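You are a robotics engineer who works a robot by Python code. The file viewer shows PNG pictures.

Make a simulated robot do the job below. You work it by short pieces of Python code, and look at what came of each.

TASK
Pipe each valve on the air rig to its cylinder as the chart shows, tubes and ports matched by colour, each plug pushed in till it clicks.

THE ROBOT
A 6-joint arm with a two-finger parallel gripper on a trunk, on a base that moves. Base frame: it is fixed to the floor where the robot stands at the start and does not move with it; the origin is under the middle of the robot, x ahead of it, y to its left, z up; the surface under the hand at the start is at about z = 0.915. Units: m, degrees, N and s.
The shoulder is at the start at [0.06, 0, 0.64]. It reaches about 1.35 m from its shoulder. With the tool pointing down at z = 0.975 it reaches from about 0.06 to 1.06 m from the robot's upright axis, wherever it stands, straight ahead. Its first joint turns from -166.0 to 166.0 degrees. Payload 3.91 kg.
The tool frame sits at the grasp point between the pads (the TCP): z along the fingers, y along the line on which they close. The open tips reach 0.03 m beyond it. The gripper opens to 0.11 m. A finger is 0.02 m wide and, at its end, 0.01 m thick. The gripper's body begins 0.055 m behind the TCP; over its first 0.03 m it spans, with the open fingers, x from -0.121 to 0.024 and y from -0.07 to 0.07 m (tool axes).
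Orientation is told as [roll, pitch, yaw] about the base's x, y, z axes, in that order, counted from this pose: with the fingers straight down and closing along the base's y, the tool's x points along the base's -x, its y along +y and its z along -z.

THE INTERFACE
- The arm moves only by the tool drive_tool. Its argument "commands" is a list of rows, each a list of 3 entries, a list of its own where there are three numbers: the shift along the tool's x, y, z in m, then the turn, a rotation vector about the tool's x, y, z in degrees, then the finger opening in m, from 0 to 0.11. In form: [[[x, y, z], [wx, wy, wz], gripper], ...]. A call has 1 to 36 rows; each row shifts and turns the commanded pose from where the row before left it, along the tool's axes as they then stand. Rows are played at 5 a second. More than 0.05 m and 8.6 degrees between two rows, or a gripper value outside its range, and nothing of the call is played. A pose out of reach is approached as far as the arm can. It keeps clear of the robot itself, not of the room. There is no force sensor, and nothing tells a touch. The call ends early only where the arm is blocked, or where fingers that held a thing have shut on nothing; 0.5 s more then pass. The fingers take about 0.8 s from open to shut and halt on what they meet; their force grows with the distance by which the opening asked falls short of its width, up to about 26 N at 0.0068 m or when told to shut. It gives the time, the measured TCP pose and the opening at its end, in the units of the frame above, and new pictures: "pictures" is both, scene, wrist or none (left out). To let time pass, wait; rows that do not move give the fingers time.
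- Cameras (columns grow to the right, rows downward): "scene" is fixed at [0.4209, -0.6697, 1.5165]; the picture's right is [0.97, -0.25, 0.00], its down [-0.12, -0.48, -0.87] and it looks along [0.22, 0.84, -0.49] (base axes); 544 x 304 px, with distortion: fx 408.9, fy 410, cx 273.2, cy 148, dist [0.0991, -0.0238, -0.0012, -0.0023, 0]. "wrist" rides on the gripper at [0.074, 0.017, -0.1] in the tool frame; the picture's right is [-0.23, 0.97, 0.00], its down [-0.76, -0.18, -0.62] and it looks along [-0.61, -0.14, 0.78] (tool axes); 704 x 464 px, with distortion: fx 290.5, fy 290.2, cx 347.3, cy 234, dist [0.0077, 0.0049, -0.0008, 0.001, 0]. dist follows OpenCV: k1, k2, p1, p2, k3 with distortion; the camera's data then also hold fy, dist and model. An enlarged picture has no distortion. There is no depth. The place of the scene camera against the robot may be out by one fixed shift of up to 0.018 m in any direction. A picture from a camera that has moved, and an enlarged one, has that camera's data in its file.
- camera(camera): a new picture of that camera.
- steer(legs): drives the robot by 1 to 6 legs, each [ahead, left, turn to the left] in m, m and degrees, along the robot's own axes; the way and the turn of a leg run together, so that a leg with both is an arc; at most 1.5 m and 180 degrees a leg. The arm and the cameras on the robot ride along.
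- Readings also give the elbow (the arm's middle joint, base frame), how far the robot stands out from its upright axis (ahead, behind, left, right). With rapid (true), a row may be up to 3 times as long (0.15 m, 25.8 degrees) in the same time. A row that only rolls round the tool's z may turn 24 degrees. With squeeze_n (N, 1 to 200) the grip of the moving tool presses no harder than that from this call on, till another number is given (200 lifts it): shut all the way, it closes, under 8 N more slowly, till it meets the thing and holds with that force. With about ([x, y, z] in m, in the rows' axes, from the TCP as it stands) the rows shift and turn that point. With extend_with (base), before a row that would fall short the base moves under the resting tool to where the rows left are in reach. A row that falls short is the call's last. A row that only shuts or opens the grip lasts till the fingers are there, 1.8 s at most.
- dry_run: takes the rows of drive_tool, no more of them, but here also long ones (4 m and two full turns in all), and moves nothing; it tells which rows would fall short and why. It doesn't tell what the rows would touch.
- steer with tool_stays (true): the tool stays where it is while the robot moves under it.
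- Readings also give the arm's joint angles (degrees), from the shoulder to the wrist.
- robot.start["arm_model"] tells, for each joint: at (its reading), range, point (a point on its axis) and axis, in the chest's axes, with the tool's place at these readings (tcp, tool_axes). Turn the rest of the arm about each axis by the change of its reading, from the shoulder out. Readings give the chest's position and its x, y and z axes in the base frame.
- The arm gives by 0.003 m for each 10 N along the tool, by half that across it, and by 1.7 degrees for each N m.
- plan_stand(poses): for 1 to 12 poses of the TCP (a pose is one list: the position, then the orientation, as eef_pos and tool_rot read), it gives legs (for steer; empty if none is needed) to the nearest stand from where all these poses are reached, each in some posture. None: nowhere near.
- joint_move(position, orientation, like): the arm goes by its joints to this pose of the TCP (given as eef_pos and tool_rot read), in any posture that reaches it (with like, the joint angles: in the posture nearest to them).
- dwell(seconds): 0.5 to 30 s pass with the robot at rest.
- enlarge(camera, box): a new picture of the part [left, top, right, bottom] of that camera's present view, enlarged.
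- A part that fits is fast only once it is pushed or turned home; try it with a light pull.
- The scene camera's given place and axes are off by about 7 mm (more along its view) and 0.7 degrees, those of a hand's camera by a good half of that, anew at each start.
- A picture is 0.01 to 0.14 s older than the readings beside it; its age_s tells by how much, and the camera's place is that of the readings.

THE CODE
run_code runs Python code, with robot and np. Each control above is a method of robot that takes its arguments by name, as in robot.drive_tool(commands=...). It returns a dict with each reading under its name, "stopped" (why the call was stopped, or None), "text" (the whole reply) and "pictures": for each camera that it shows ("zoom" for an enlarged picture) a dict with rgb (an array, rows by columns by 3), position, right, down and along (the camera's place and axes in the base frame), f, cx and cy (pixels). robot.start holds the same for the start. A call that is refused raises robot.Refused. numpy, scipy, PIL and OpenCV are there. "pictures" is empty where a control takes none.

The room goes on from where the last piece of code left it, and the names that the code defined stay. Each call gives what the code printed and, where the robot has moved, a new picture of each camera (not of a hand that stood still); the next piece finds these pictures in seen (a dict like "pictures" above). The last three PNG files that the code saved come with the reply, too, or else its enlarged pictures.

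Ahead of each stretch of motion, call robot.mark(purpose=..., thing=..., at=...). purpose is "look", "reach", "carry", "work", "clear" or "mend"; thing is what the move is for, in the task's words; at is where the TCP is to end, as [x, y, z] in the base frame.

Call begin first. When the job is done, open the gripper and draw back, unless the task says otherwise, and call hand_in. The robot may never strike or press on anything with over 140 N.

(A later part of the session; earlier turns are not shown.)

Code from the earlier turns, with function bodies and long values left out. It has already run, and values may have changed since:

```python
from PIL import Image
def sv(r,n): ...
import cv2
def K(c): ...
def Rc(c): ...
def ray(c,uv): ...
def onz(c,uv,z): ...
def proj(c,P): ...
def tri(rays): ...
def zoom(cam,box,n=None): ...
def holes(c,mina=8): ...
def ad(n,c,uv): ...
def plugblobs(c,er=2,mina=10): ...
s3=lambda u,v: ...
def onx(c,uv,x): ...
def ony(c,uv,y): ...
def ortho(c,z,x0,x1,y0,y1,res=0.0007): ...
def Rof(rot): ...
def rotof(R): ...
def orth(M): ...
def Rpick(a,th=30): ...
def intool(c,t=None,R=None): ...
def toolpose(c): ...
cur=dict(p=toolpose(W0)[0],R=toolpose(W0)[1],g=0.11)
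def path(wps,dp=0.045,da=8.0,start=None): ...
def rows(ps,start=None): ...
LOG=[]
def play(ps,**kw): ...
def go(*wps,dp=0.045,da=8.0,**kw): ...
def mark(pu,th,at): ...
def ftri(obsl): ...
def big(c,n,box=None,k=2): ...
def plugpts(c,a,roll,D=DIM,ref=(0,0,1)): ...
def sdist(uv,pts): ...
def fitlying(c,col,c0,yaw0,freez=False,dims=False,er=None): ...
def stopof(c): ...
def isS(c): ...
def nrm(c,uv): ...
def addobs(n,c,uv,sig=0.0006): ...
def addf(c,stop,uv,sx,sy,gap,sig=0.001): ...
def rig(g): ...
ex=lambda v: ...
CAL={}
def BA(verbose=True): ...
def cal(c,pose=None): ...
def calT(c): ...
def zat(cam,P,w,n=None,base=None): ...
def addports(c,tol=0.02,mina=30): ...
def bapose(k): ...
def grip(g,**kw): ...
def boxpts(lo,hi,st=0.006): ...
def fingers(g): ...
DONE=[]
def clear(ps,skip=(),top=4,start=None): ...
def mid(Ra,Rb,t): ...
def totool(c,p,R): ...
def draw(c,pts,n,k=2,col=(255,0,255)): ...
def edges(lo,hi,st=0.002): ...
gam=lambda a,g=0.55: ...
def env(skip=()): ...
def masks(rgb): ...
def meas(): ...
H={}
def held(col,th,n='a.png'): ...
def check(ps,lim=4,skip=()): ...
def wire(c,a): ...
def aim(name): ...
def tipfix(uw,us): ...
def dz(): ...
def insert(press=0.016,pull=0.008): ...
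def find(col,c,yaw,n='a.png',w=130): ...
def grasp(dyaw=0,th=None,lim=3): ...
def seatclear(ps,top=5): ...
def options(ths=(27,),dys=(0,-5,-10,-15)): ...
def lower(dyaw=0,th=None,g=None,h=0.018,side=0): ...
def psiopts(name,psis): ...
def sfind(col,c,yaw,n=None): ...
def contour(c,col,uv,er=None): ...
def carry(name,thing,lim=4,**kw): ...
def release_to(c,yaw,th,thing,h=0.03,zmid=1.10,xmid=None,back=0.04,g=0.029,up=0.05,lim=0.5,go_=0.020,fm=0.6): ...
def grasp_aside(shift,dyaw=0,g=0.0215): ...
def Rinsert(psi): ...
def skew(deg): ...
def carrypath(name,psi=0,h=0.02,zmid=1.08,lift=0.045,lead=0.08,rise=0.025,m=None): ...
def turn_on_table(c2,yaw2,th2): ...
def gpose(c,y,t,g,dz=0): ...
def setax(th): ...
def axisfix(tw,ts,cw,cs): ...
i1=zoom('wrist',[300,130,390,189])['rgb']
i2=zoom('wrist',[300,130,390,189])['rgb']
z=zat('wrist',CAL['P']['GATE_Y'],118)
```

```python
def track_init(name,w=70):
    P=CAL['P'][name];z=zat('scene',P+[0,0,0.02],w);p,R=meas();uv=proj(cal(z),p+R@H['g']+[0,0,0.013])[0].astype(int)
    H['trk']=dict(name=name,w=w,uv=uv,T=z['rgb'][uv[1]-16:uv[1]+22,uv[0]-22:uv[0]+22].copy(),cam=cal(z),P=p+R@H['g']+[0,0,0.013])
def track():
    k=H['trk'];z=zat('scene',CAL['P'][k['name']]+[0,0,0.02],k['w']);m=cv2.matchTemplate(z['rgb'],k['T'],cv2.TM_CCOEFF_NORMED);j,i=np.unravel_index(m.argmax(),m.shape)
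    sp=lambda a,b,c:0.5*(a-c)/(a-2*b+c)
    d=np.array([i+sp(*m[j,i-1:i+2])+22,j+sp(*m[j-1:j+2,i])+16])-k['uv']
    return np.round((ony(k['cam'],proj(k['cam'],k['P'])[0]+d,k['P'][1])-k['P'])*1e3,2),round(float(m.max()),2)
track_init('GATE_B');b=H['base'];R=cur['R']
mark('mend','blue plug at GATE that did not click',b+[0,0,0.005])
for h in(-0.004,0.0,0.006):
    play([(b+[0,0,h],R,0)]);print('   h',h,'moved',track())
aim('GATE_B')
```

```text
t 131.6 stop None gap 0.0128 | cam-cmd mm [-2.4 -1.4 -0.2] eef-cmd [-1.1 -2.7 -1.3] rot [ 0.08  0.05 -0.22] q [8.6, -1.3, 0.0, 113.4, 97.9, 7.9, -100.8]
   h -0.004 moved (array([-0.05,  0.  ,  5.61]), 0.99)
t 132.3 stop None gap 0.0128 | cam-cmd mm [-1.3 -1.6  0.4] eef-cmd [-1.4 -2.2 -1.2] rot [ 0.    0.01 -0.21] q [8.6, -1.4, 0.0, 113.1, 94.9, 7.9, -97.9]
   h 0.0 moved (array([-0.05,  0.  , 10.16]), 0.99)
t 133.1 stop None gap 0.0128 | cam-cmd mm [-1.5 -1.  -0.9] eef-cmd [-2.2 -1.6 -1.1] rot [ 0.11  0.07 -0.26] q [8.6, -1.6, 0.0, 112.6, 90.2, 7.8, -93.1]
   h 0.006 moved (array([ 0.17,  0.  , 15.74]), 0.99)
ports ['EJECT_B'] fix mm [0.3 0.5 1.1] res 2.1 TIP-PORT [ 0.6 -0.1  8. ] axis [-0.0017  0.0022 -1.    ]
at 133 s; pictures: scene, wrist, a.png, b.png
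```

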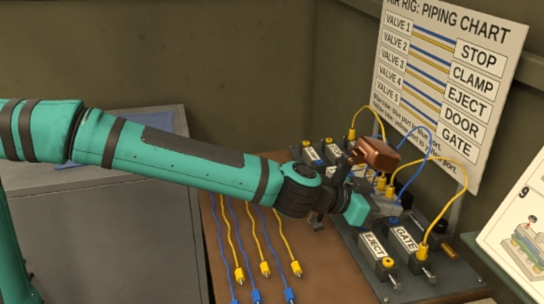

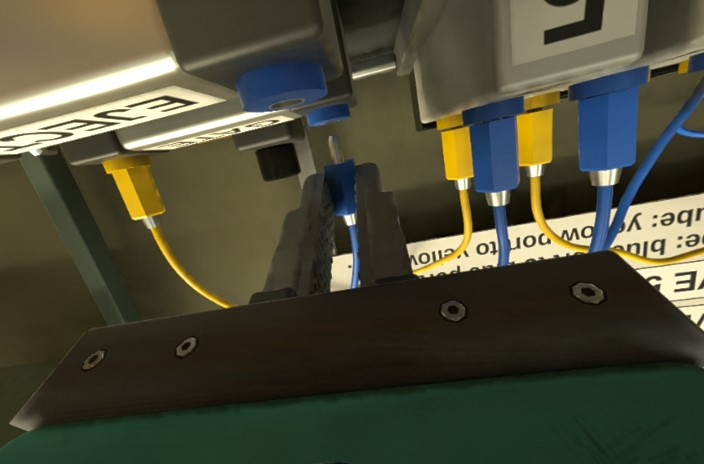

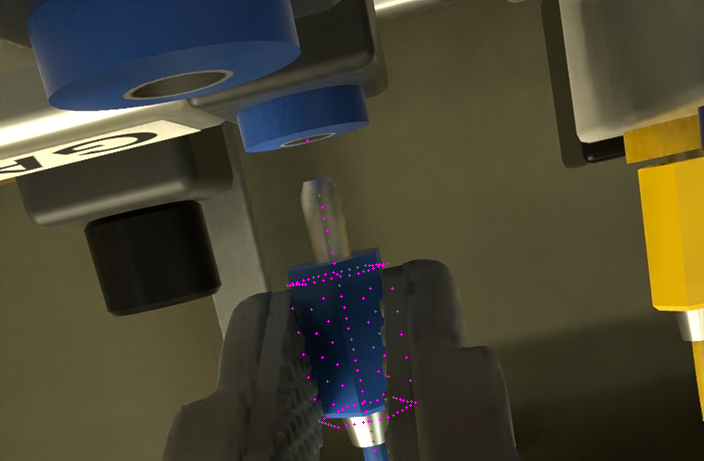

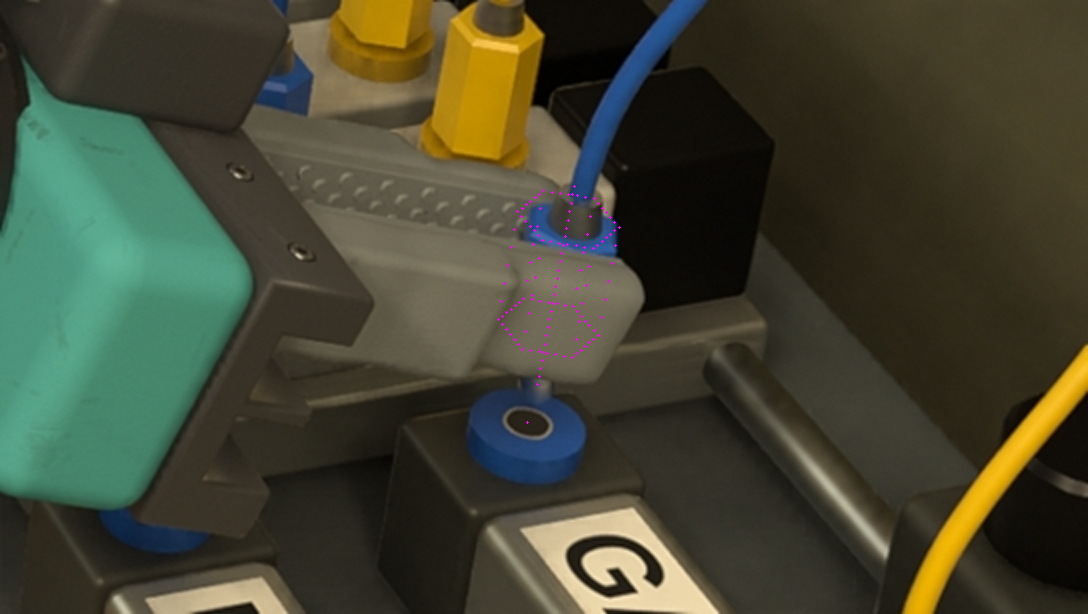

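```python
t,a=axisfix((316,179),(535,398),(372,444),(578,194));print((t-CAL['P']['GATE_B'])*1e3)
d0=(t-CAL['P']['GATE_B'])[2]*1e3
track_init('GATE_B');mark('work','push the plug into port GATE_B till it clicks',b-[0,0,0.012])
ims=[]
for hs in((0.001,-0.003,-0.006),(-0.008,),(-0.010,),(-0.012,),(-0.014,),(-0.016,),(-0.018,)):
    play([(b+[0,0,h],R,0) for h in hs]);m,q_=track();print('   h',hs[-1],'moved',m,'depth %.2f give %.2f'%(-(d0+m[2]),m[2]-(hs[-1]*1e3-6)))
    ims.append(zoom('wrist',[300,130,390,189])['rgb'][:400,250:520])
Image.fromarray(gam(np.concatenate(ims[2:],1),.7)).save('a.png')
```

```text
len 0.0427361668875989 lean deg [-0.9425  0.5721] [0.0002, 0.0002] [0.0002, 0.0002]
[ 0.5023 -0.1794  5.4042]
t 134.1 stop None gap 0.0128 | cam-cmd mm [-1.2 -1.3  1.8] eef-cmd [-1.1 -1.3  2.1] rot [ 0.08 -0.21 -0.25] q [8.6, -1.3, 0.0, 113.5, 100.1, 8.0, -103.0]
   h -0.006 moved [-0.38 -0.   -9.51] depth 4.11 give 2.49
t 134.7 stop None gap 0.0128 | cam-cmd mm [-1.5 -1.1  1.9] eef-cmd [-1.4 -1.2  1.3] rot [ 0.04 -0.29 -0.12] q [8.6, -1.2, 0.0, 113.7, 101.9, 8.1, -104.8]
   h -0.008 moved [ -0.45  -0.   -11.5 ] depth 6.10 give 2.50
t 135.3 stop None gap 0.0128 | cam-cmd mm [-1.9 -1.1  2.7] eef-cmd [-2.2 -1.   2.3] rot [ 0.16 -0.29 -0.19] q [8.6, -1.2, 0.0, 113.8, 103.7, 8.1, -106.7]
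   h -0.01 moved [ -0.55  -0.   -12.18] depth 6.78 give 3.82
t 135.9 stop None gap 0.0128 | cam-cmd mm [-2.9 -1.5  4.8] eef-cmd [-3.1 -2.   4.3] rot [ 0.07 -0.54 -0.14] q [8.7, -1.2, 0.0, 113.9, 105.4, 8.2, -108.3]
   h -0.012 moved [ -0.64  -0.   -12.84] depth 7.44 give 5.16
t 136.6 stop None gap 0.0128 | cam-cmd mm [-2.5 -0.6  4.9] eef-cmd [-2.5 -1.3  5.4] rot [ 0.17 -0.76 -0.18] q [8.7, -1.1, 0.0, 114.0, 107.9, 8.4, -110.9]
   h -0.014 moved [ -0.78  -0.   -13.92] depth 8.52 give 6.08
t 137.5 stop None gap 0.0128 | cam-cmd mm [-2.4 -1.2  3.1] eef-cmd [-1.7 -2.2  3.4] rot [ 0.05 -0.57 -0.2 ] q [8.7, -1.0, 0.0, 114.2, 108.6, 8.4, -111.6]
   h -0.016 moved [ -0.76  -0.   -17.02] depth 11.62 give 4.98
t 138.0 stop None gap 0.0128 | cam-cmd mm [-2.  -0.9  5.1] eef-cmd [-2.4 -2.   4.2] rot [ 0.15 -0.68 -0.11] q [8.7, -1.0, 0.0, 114.3, 110.0, 8.5, -113.0]
   h -0.018 moved [ -0.83  -0.   -17.83] depth 12.43 give 6.17
at 138 s; pictures: scene, wrist, a.png
```

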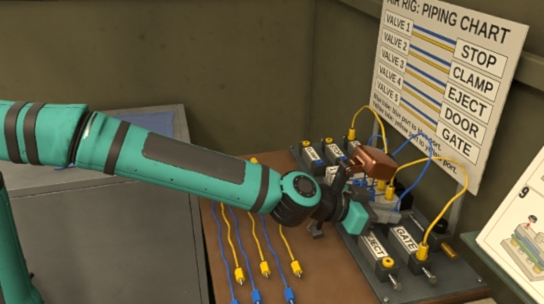

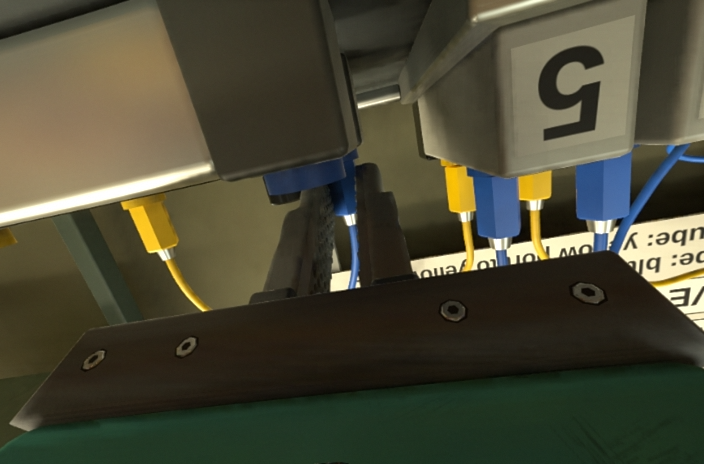

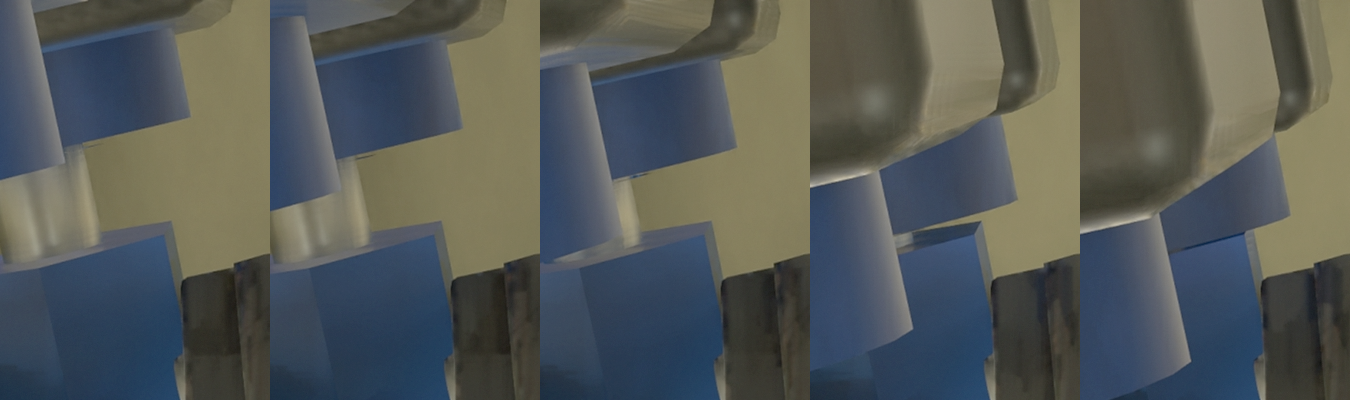

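```python
mark('work','light pull on the plug in port GATE_B',b-[0,0,0.007])
play([(b+[0,0,h],R,0) for h in(-0.012,-0.007)]);m,q_=track();print('moved',m,'depth %.2f'%(-(d0+m[2])))
i2=zoom('wrist',[300,130,390,189])['rgb'][:400,250:520]
Image.fromarray(gam(np.concatenate([ims[-1],i2],1),.7)).save('a.png')
```

```text
t 138.9 stop None gap 0.0128 | cam-cmd mm [-2.1 -0.4 -3.5] eef-cmd [-1.1 -1.4 -6.6] rot [ 0.06  0.42 -0.34] q [8.6, -1.1, 0.0, 113.8, 99.3, 7.9, -102.3]
moved [ -0.12  -0.   -17.64] depth 12.24
at 139 s; pictures: scene, wrist, a.png
```

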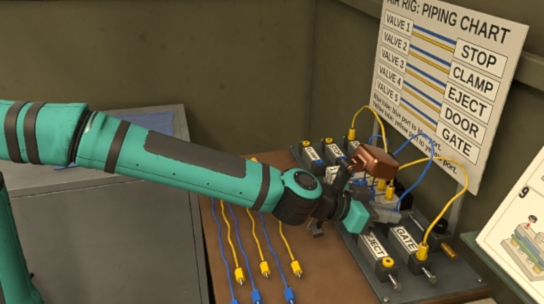

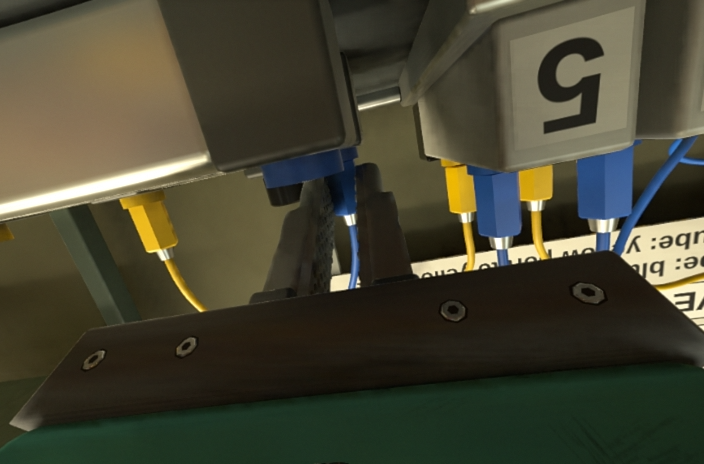

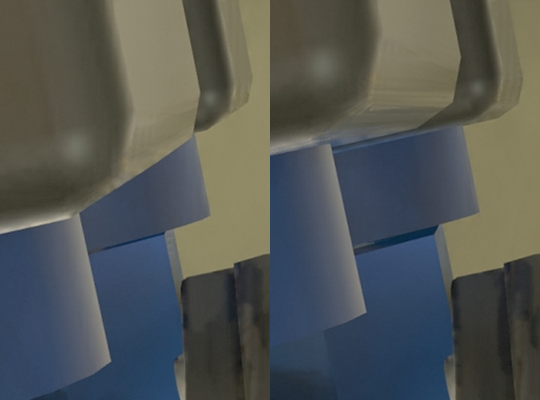

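```python
def seatview(names,n='a.png',k=5):
    out=[]
    for nm in names:
        P=CAL['P'][nm];z=zat('scene',P+[0,0,0.012],60);c=cal(z);u,v=proj(c,P+[0,0,0.012])[0].astype(int)
        im=cv2.resize(gam(z['rgb'],.7),None,fx=k,fy=k,interpolation=cv2.INTER_CUBIC)
        t=np.linspace(0,2*np.pi,16,endpoint=False)
        for a,bb in proj(c,P+np.c_[0.0038*np.cos(t),0.0038*np.sin(t),np.full(16,0.030)]): cv2.circle(im,(int((a+.5)*k),int((bb+.5)*k)),2,(255,0,255),-1)
        im=np.pad(im,((500,500),(500,500),(0,0)))[500+(v-75)*k:500+(v+70)*k,500+(u-38)*k:500+(u+38)*k].copy();cv2.putText(im,nm,(5,25),0,0.9,(255,255,255),2);out.append(im)
        print(nm,'px/mm',np.linalg.norm(proj(c,P)-proj(c,P+[0,0,0.001]))*k)
    Image.fromarray(np.concatenate(out,1)).save(n)
seatview(['GATE_B','GATE_Y','V5_Y','V4_Y']);seatview(['DOOR_Y','DOOR_B','V5_B'],'b.png')
Image.fromarray(gam(LOG[-10]['cam']['rgb'][60:260,60:660],.7)).resize((1500,500),Image.BICUBIC).save('c.png')
```

```text
GATE_B px/mm 17.40688514215975
GATE_Y px/mm 19.04217100635863
V5_Y px/mm 17.331624359778317
V4_Y px/mm 16.92133034674566
DOOR_Y px/mm 14.100626521503216
DOOR_B px/mm 14.930694690778903
V5_B px/mm 17.252159997776406
at 139 s; pictures: a.png, b.png, c.png
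```

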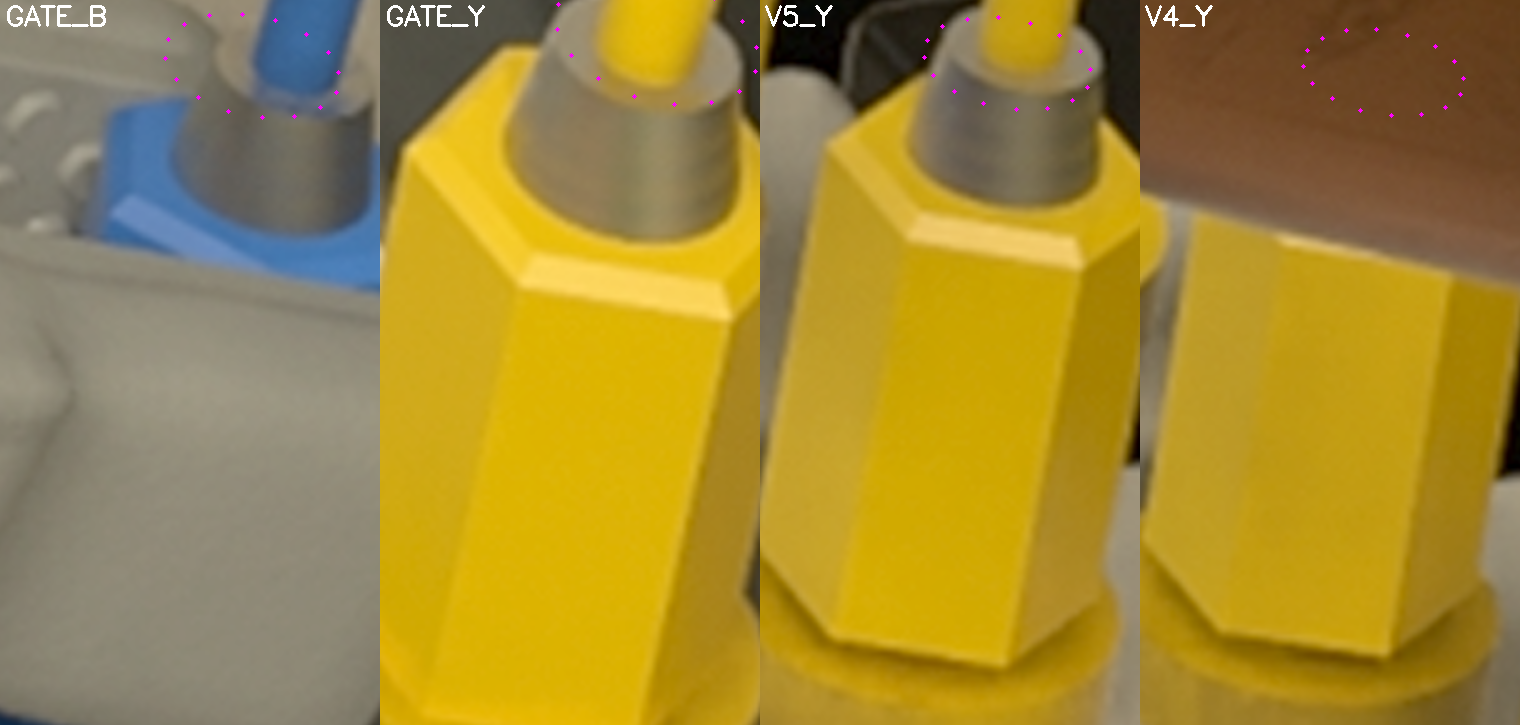

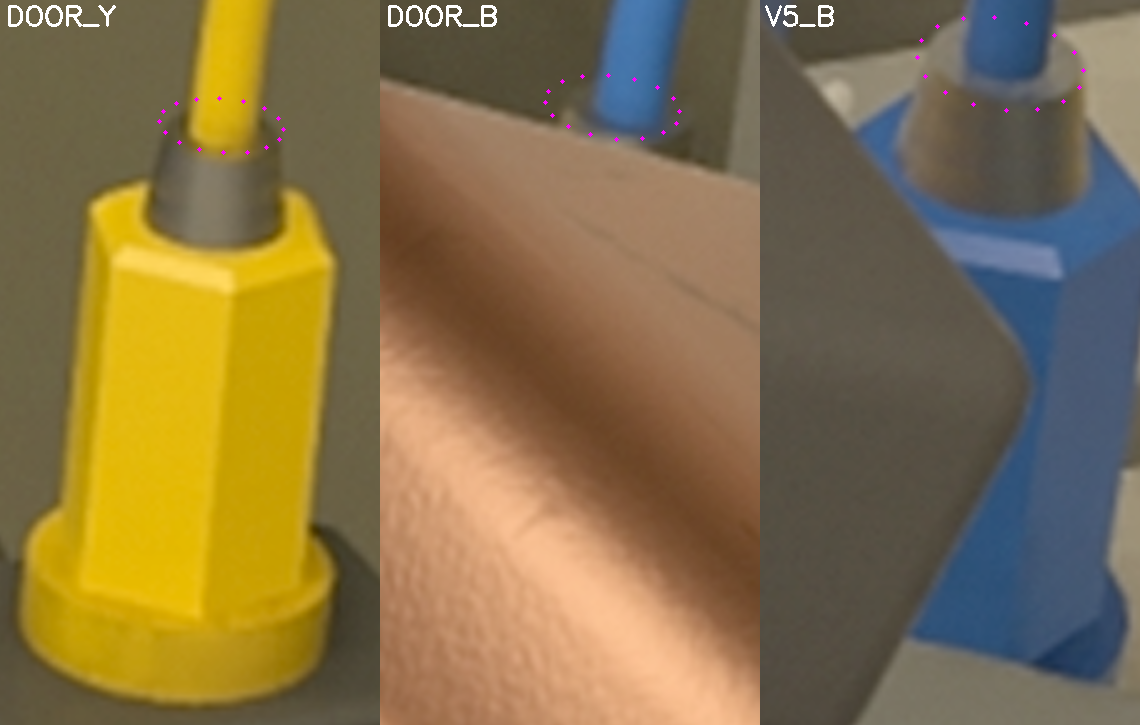

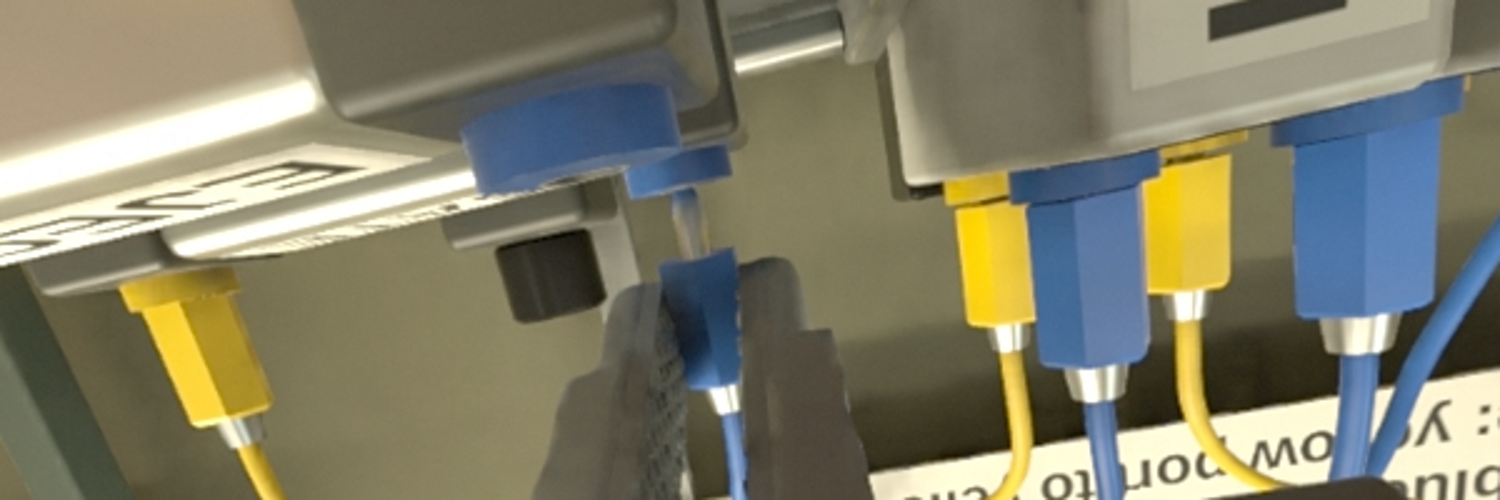

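```python
R=cur['R'];pn=b+[0,0,-0.0122]
def seatpose(name,tilt,psi=0,g=(0.0005,0,0.0262)):
    Rb=Rof([0,-tilt,psi]);return CAL['P'][name]+[0,0,0.0122]-Rb@np.array(g),Rb
q,Rq=seatpose('V5_Y',55)
w1=pn-R[:,2]*0.04
pre=q-Rq[:,2]*0.08
ps=path([(w1,R,.02),(w1+[-0.025,0.01,0.03],mid(R,Rq,.4),.02),(pre,Rq,.02)],start=dict(p=pn,R=R,g=.02))+path([(q-Rq[:,2]*0.02,Rq,.02)],dp=0.03,start=dict(p=pre,R=Rq,g=.02))
check(ps,lim=1,skip=['GATE_B','V5_Y']);print(clear([(q,Rq,0.02),(q-[0,0,.002],Rq,0.0)],skip=['V5_Y'],start=dict(p=q,R=Rq,g=0),top=6))
mark('clear','plug in port GATE_B',w1);play([(pn,R,0),(pn,R,.02)]);DONE.append('GATE_B')
mark('mend','yellow plug of valve 5, 1 mm proud',q);play(ps)
def overlay(names,n='a.png',box=(200,60,520,270)):
    z=zoom('wrist',box);z=dict(z,rgb=gam(z['rgb'],.7));draw(cal(z),np.concatenate([wire(CAL['P'][k]+[0,0,0.01125],np.array([0,0,-1.])) for k in names]),n,2)
overlay(['V5_Y','V5_B','V4_Y','V4_B']);big(zat('scene',CAL['P']['V5_Y']+[-0.01,0,0.02],110),'b.png');seatview(['GATE_B'],'c.png',4)
```

```text
6 [(('fing', 'plugV5_B'), 2.1, 5), (('fing', 'plugV4_B'), 4.6, 5), (('fing', 'neckV4_B'), 6.9, 5), (('fing', 'neckV5_B'), 7.0, 4)] every row is in reach
[(('fing', 'plugV5_B'), 0.2, 1), (('fing', 'portV5_Y'), 1.2, 1), (('fing', 'plugV4_B'), 2.3, 0), (('fing', 'neckV5_B'), 4.5, 1), (('fing', 'valves'), 5.8, 1), (('fing', 'portV4_Y'), 6.7, 0)]
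t 139.8 stop None gap 0.0195 | cam-cmd mm [-1.2 -0.7  0.4] eef-cmd [-1.1 -1.2 -1.5] rot [-0.01 -0.   -0.29] q [8.6, -1.1, 0.0, 114.0, 104.2, 8.0, -107.3]
t 142.3 stop None gap 0.0195 | cam-cmd mm [-1.1 -1.7  0.3] eef-cmd [-0.9 -2.8 -0.7] rot [ 0.07  0.13 -0.22] q [2.6, -0.7, 0.0, 105.5, 5.6, 20.2, -6.5]
GATE_B px/mm 13.925508113727801
at 142 s; pictures: scene, wrist, a.png, b.png, c.png
```

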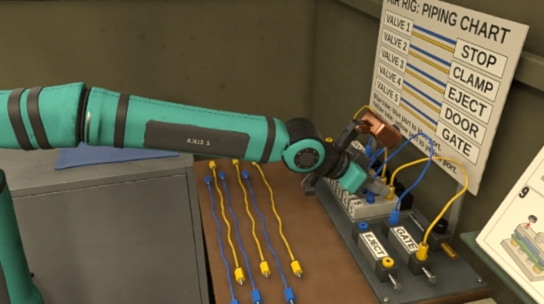

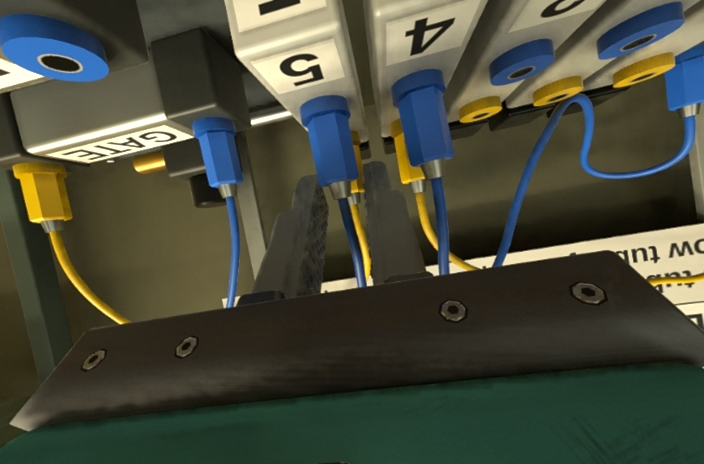

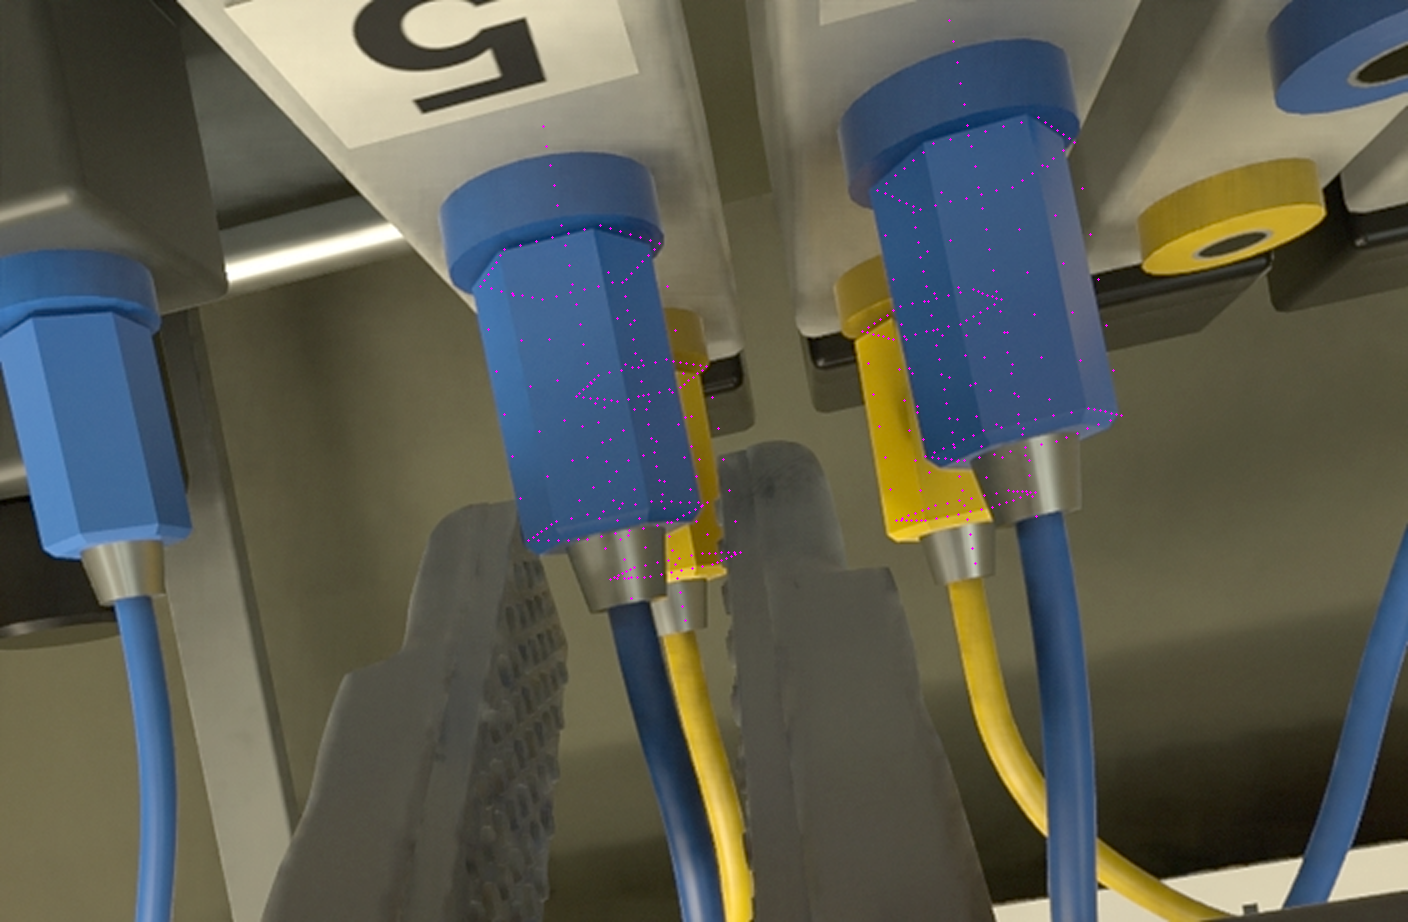

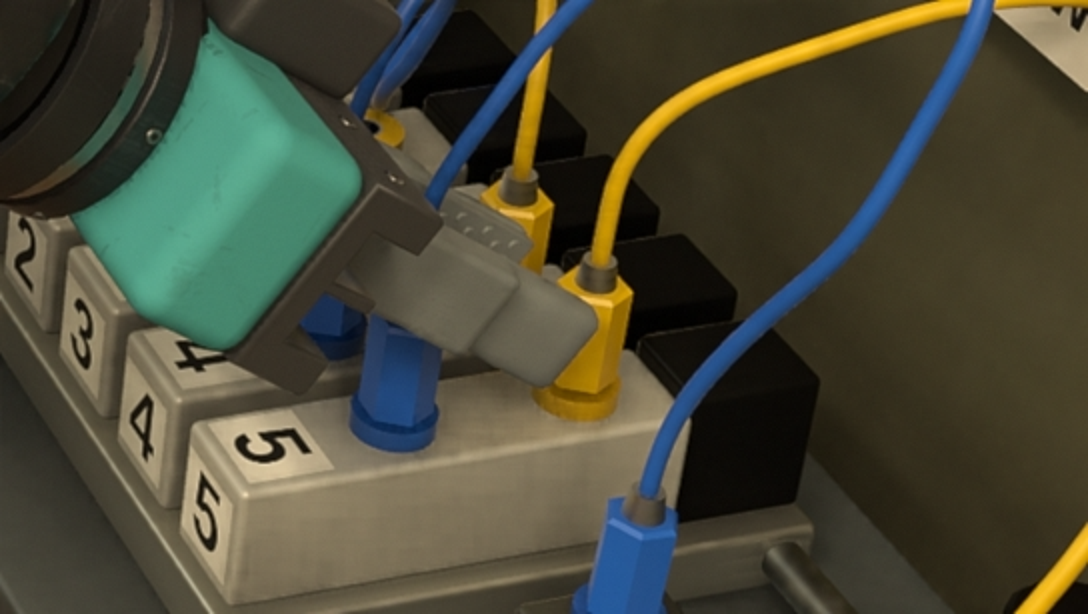

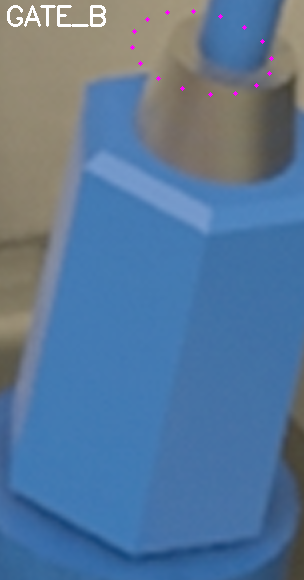

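```python
def track_init(name,w=70,P=None):
    z=zat('scene',CAL['P'][name]+[0,0,0.02],w)
    if P is None: p,R=meas();P=p+R@H['g']+[0,0,0.016]
    uv=proj(cal(z),P)[0].astype(int)
    H['trk']=dict(name=name,w=w,uv=uv,T=z['rgb'][uv[1]-12:uv[1]+14,uv[0]-18:uv[0]+18].copy(),cam=cal(z),P=P)
def track():
    k=H['trk'];z=zat('scene',CAL['P'][k['name']]+[0,0,0.02],k['w']);m=cv2.matchTemplate(z['rgb'],k['T'],cv2.TM_CCOEFF_NORMED)
    mm=m.copy();mm[:,:max(1,k['uv'][0]-18-40)]=-1;mm[:,k['uv'][0]-18+15:]=-1;mm[:max(1,k['uv'][1]-12-40)]=-1;mm[-1]=-1
    j,i=np.unravel_index(mm.argmax(),m.shape);sp=lambda a,b,c:0.5*(a-c)/(a-2*b+c)
    d=np.array([i+sp(*m[j,i-1:i+2])+18,j+sp(*m[j-1:j+2,i])+12])-k['uv'];k['last']=z['rgb']
    return np.round((ony(k['cam'],proj(k['cam'],k['P'])[0]+d,k['P'][1])-k['P'])*1e3,2),round(float(m[j,i]),2)
def repress(name,q,Rq,press=0.007,pull=0.0045):
    off=cur['p']-meas()[0];q=q+off
    play([(q-Rq[:,2]*0.015,Rq,cur['g']),(q,Rq,cur['g'])]);grip(0)
    track_init(name,P=CAL['P'][name]+[0,0,0.028]);track();im=[H['trk']['last']]
    mark('work','press the plug in port '+name+' home',q)
    play([(q-[0,0,press/2],Rq,0),(q-[0,0,press],Rq,0)]);m=track();print('  pressed: moved',m);im.append(H['trk']['last'])
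    n=q+[0,0,m[0][2]*1e-3]
    mark('work','light pull on the plug in port '+name,n)
    play([(n,Rq,0),(n+[0,0,pull],Rq,0)]);print('  pulled: moved',track());im.append(H['trk']['last'])
    H.update(neutral=n,name=name);Image.fromarray(np.concatenate([i[:,70:400] for i in im],1)).resize((1485,460),Image.BICUBIC).save('a.png')
repress('V5_Y',q+[0,0,0.002],Rq,pull=0.005)
```

```text
t 143.1 stop None gap 0.0195 | cam-cmd mm [-1.6 -2.4  0. ] eef-cmd [-2.5 -2.8  0.3] rot [-0.06  0.03 -0.28] q [2.4, 1.0, 0.0, 104.5, 5.3, 19.3, -6.1]
t 143.7 stop None gap 0.0145 | cam-cmd mm [-1.4 -2.2 -0.1] eef-cmd [-2.3 -2.6  0.1] rot [-0.05  0.03 -0.28] q [2.3, 1.1, 0.0, 104.5, 5.2, 19.3, -6.1]
t 144.4 stop None gap 0.0144 | cam-cmd mm [-1.8 -1.8  4.9] eef-cmd [-1.8 -3.2  4.7] rot [ 0.   -0.81 -0.32] q [2.3, 1.0, 0.0, 105.1, 5.5, 18.0, -6.3]
  pressed: moved (array([-0.41,  0.  , -1.46]), 0.98)
t 145.2 stop None gap 0.0144 | cam-cmd mm [-0.8 -2.3 -3.5] eef-cmd [-0.5 -1.4 -3.8] rot [ 0.06  0.65 -0.34] q [2.3, 1.1, 0.0, 104.3, 5.0, 20.0, -5.8]
  pulled: moved (array([ 0.3 ,  0.  , -1.17]), 0.97)
at 145 s; pictures: scene, wrist, a.png
```

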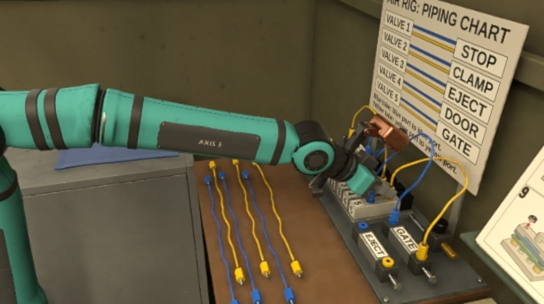

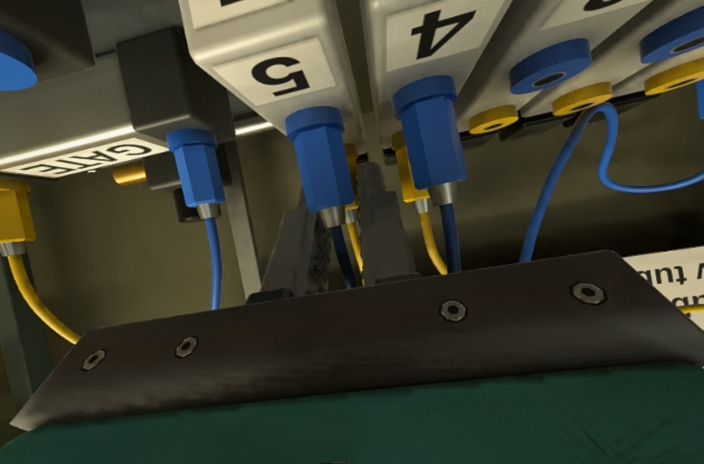

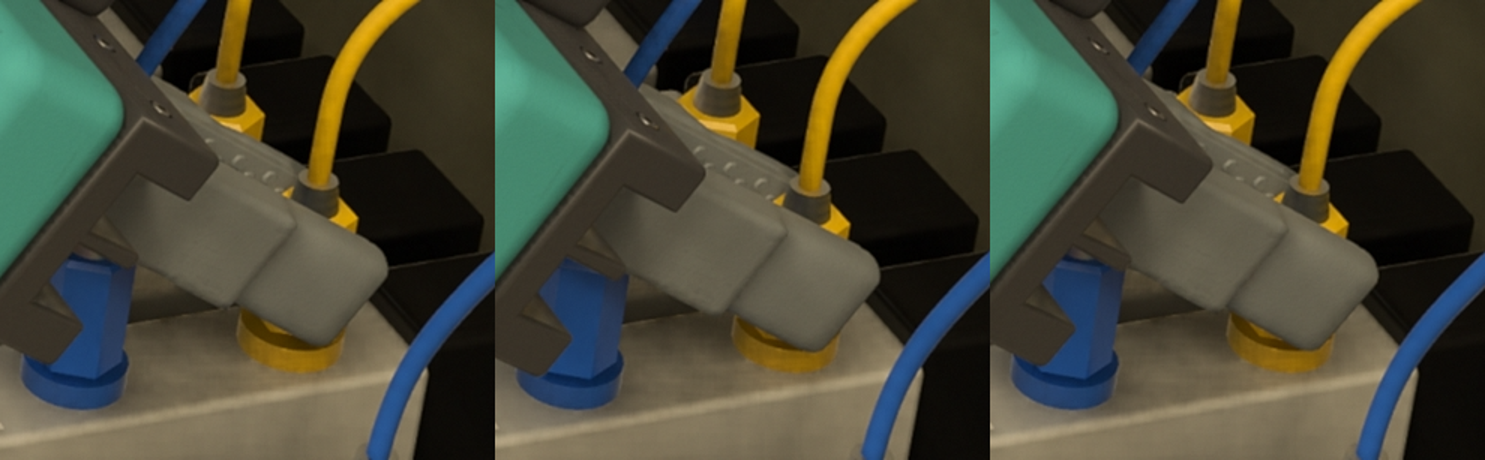

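```python
n=H['neutral'];mark('clear','plug in port V5_Y',n)
play([(n,Rq,0),(n,Rq,.02)]);print('after release',track());TR5=H['trk']
def repress(name,q,Rq,press=0.007,pull=0.0047,via=None):
    off=cur['p']-meas()[0];q=q+off
    mark('mend','plug in port '+name+', not quite flush',q)
    play([(v+off,Rq,cur['g']) for v in via or []]+[(q,Rq,cur['g'])]);grip(0)
    track_init(name,P=CAL['P'][name]+[0,0,0.028]);track();im=[H['trk']['last']]
    mark('work','press the plug in port '+name+' home',q)
    play([(q-[0,0,press/2],Rq,0),(q-[0,0,press],Rq,0)]);m=track();print('  pressed: moved',m);im.append(H['trk']['last'])
    n=q+[0,0,np.clip(m[0][2]*1e-3,-0.002,0)]
    mark('work','light pull on the plug in port '+name,n)
    play([(n,Rq,0),(n+[0,0,pull],Rq,0)]);print('  pulled: moved',track());im.append(H['trk']['last'])
    H.update(neutral=n,name=name);Image.fromarray(np.concatenate([i[:,70:400] for i in im],1)).resize((1485,460),Image.BICUBIC).save('a.png')
q,Rq=seatpose('V5_B',55);q=q+[0,0,0.002]
repress('V5_B',q,Rq,via=[q+[0.02,0,0.001]])
_k=H['trk'];H['trk']=TR5;print('V5_Y now',track());H['trk']=_k
seatview(['V5_Y','V4_Y','GATE_B'],'c.png',4)
```

```text
t 146.1 stop None gap 0.0196 | cam-cmd mm [-2.6 -2.   0. ] eef-cmd [-0.6 -1.2  0.8] rot [-0.01  0.26 -0.22] q [2.3, 1.1, 0.0, 104.6, 4.8, 19.3, -5.7]
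after release (array([ 0.36,  0.  , -0.29]), 0.88)
t 147.2 stop None gap 0.0196 | cam-cmd mm [-1.6 -1.6 -0.3] eef-cmd [-1.6 -2.5 -0.8] rot [-0.18  0.22 -0.19] q [2.5, -3.0, 0.0, 109.0, 5.4, 19.1, -6.4]
t 147.8 stop None gap 0.0148 | cam-cmd mm [-1.7 -1.4 -0.1] eef-cmd [-1.7 -2.4 -0.5] rot [-0.18  0.22 -0.19] q [2.5, -3.0, 0.0, 108.9, 5.3, 19.1, -6.3]
t 148.7 stop None gap 0.0147 | cam-cmd mm [-1.8 -0.4  5.6] eef-cmd [-2.  -2.3  6.7] rot [-0.03 -0.88 -0.36] q [2.5, -3.1, 0.0, 109.6, 5.7, 17.5, -6.6]
  pressed: moved (array([-0.5 ,  0.  , -0.86]), 0.97)
t 149.6 stop None gap 0.0147 | cam-cmd mm [-1.1  0.6 -4.9] eef-cmd [-1.  -1.9 -4.4] rot [ 0.09  0.77 -0.27] q [2.5, -2.9, 0.0, 108.7, 5.3, 19.8, -6.2]
  pulled: moved (array([ 0.58,  0.  , -0.67]), 0.97)
V5_Y now (array([ 0.52,  0.  , -0.33]), 0.65)
V5_Y px/mm 13.865299487822654
V4_Y px/mm 13.537064277396526
GATE_B px/mm 13.925508113727801
at 150 s; pictures: scene, wrist, a.png, c.png
```

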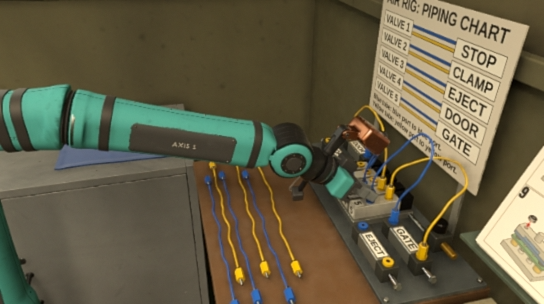

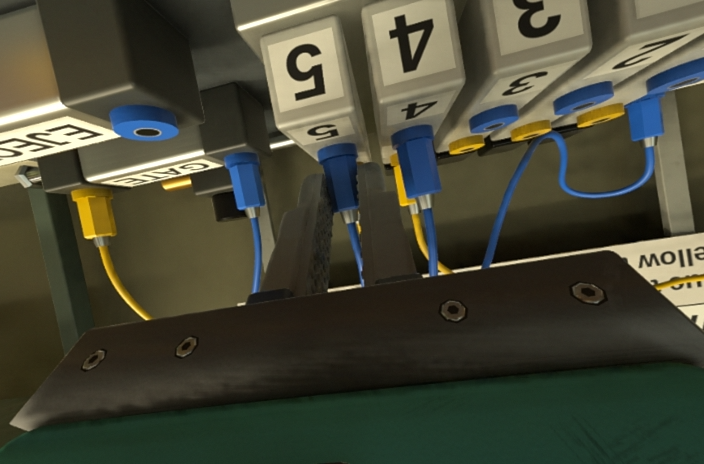

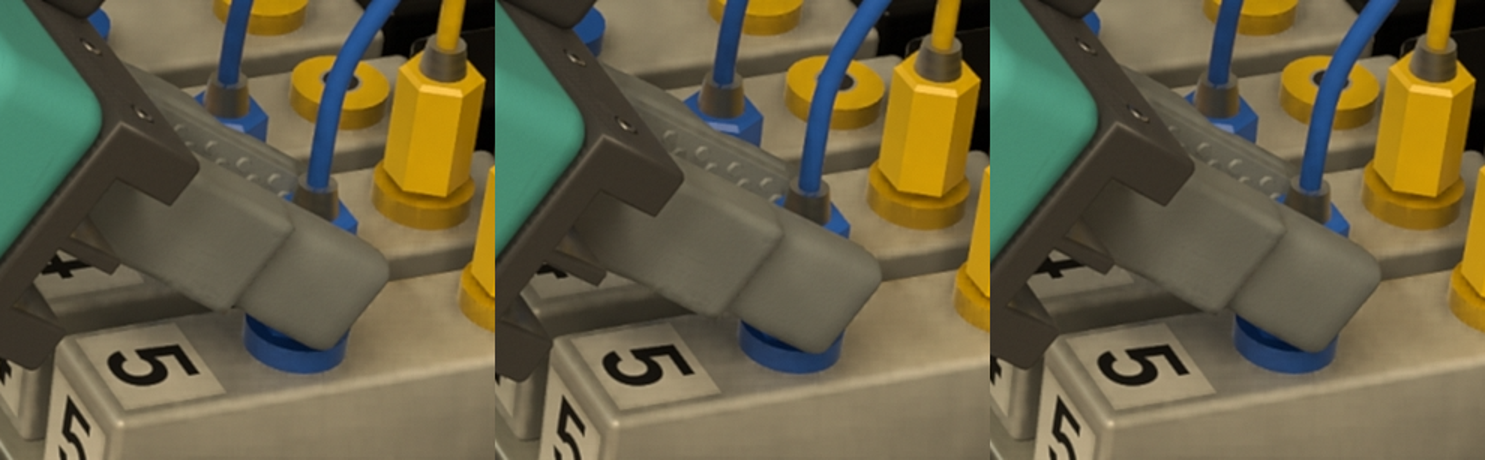

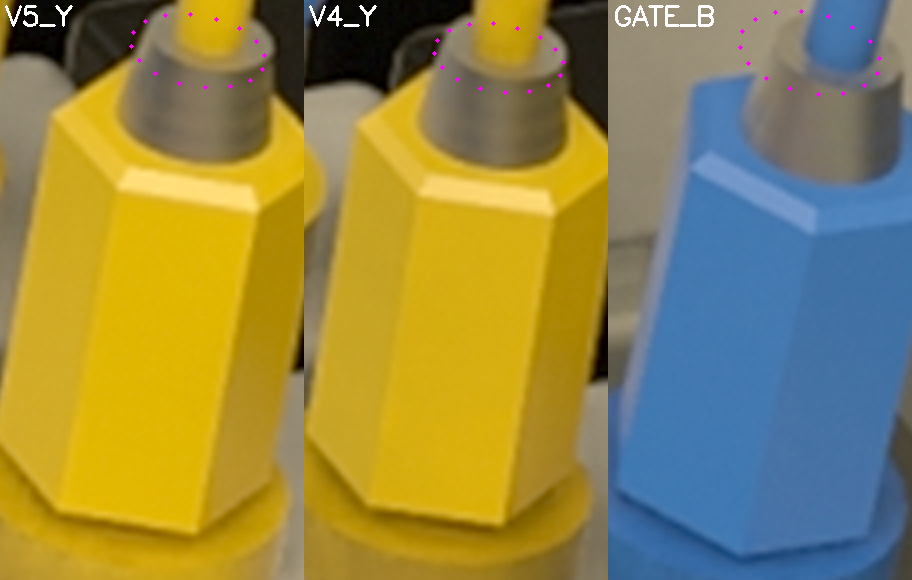

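```python
n=H['neutral'];mark('clear','plug in port V5_B',n)
play([(n-[0,0,0.0005],Rq,0)]);print('neutral',track())
grip(0.02);print('after release',track())
q,Rq=seatpose('V4_Y',55);q=q+[0,0,0.0025]
w1=cur['p']-Rq[:,2]*0.035;pre=q-Rq[:,2]*0.085;off=cur['p']-meas()[0]
ps=path([(w1,Rq,.02),((w1+pre+off)/2+[-0.004,0,0],Rq,.02),(pre+off,Rq,.02)],dp=0.03)+path([(q+off-Rq[:,2]*0.025,Rq,.02)],dp=0.03,start=dict(p=pre+off,R=Rq,g=.02))
print(clear([(a-off,b_,g) for a,b_,g in ps],skip=['V4_Y'],top=6))
mark('mend','yellow plug of valve 4, 1 mm proud',q);play(ps)
overlay(['V5_Y','V5_B','V4_Y','V4_B'],box=(140,50,460,260));seatview(['V5_B','V5_Y','GATE_B','GATE_Y'],'c.png',4)
```

```text
t 150.3 stop None gap 0.0147 | cam-cmd mm [-2.1 -1.9  1.7] eef-cmd [-1.5 -1.9  1.1] rot [-0.   -0.04 -0.36] q [2.5, -3.0, 0.0, 109.1, 5.5, 18.8, -6.4]
neutral (array([ 0.04,  0.  , -0.12]), 0.99)
t 150.9 stop None gap 0.0197 | cam-cmd mm [-1.6 -0.8  0. ] eef-cmd [-0.5 -1.7 -0.1] rot [-0.01 -0.06 -0.3 ] q [2.5, -2.9, 0.0, 109.1, 5.5, 18.7, -6.4]
after release (array([ 0.06,  0.  , -0.23]), 0.91)
[(('fing', 'plugV5_B'), 1.0, 0), (('fing', 'plugV4_B'), 3.3, 4), (('fing', 'neckV5_B'), 6.0, 0), (('fing', 'neckV4_B'), 7.0, 3), (('fing', 'portV5_B'), 11.8, 0), (('fing', 'plugV5_Y'), 12.5, 4)]
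t 153.1 stop None gap 0.0197 | cam-cmd mm [-1.  -0.8 -1.6] eef-cmd [-1.6 -0.5 -0.6] rot [-0.01  0.01 -0.33] q [-1.0, -1.1, 0.0, 105.4, -3.2, 20.4, 3.9]
V5_B px/mm 13.801727998221125
V5_Y px/mm 13.865299487822654
GATE_B px/mm 13.925508113727801
GATE_Y px/mm 15.233736805086902
at 153 s; pictures: scene, wrist, a.png, c.png
```

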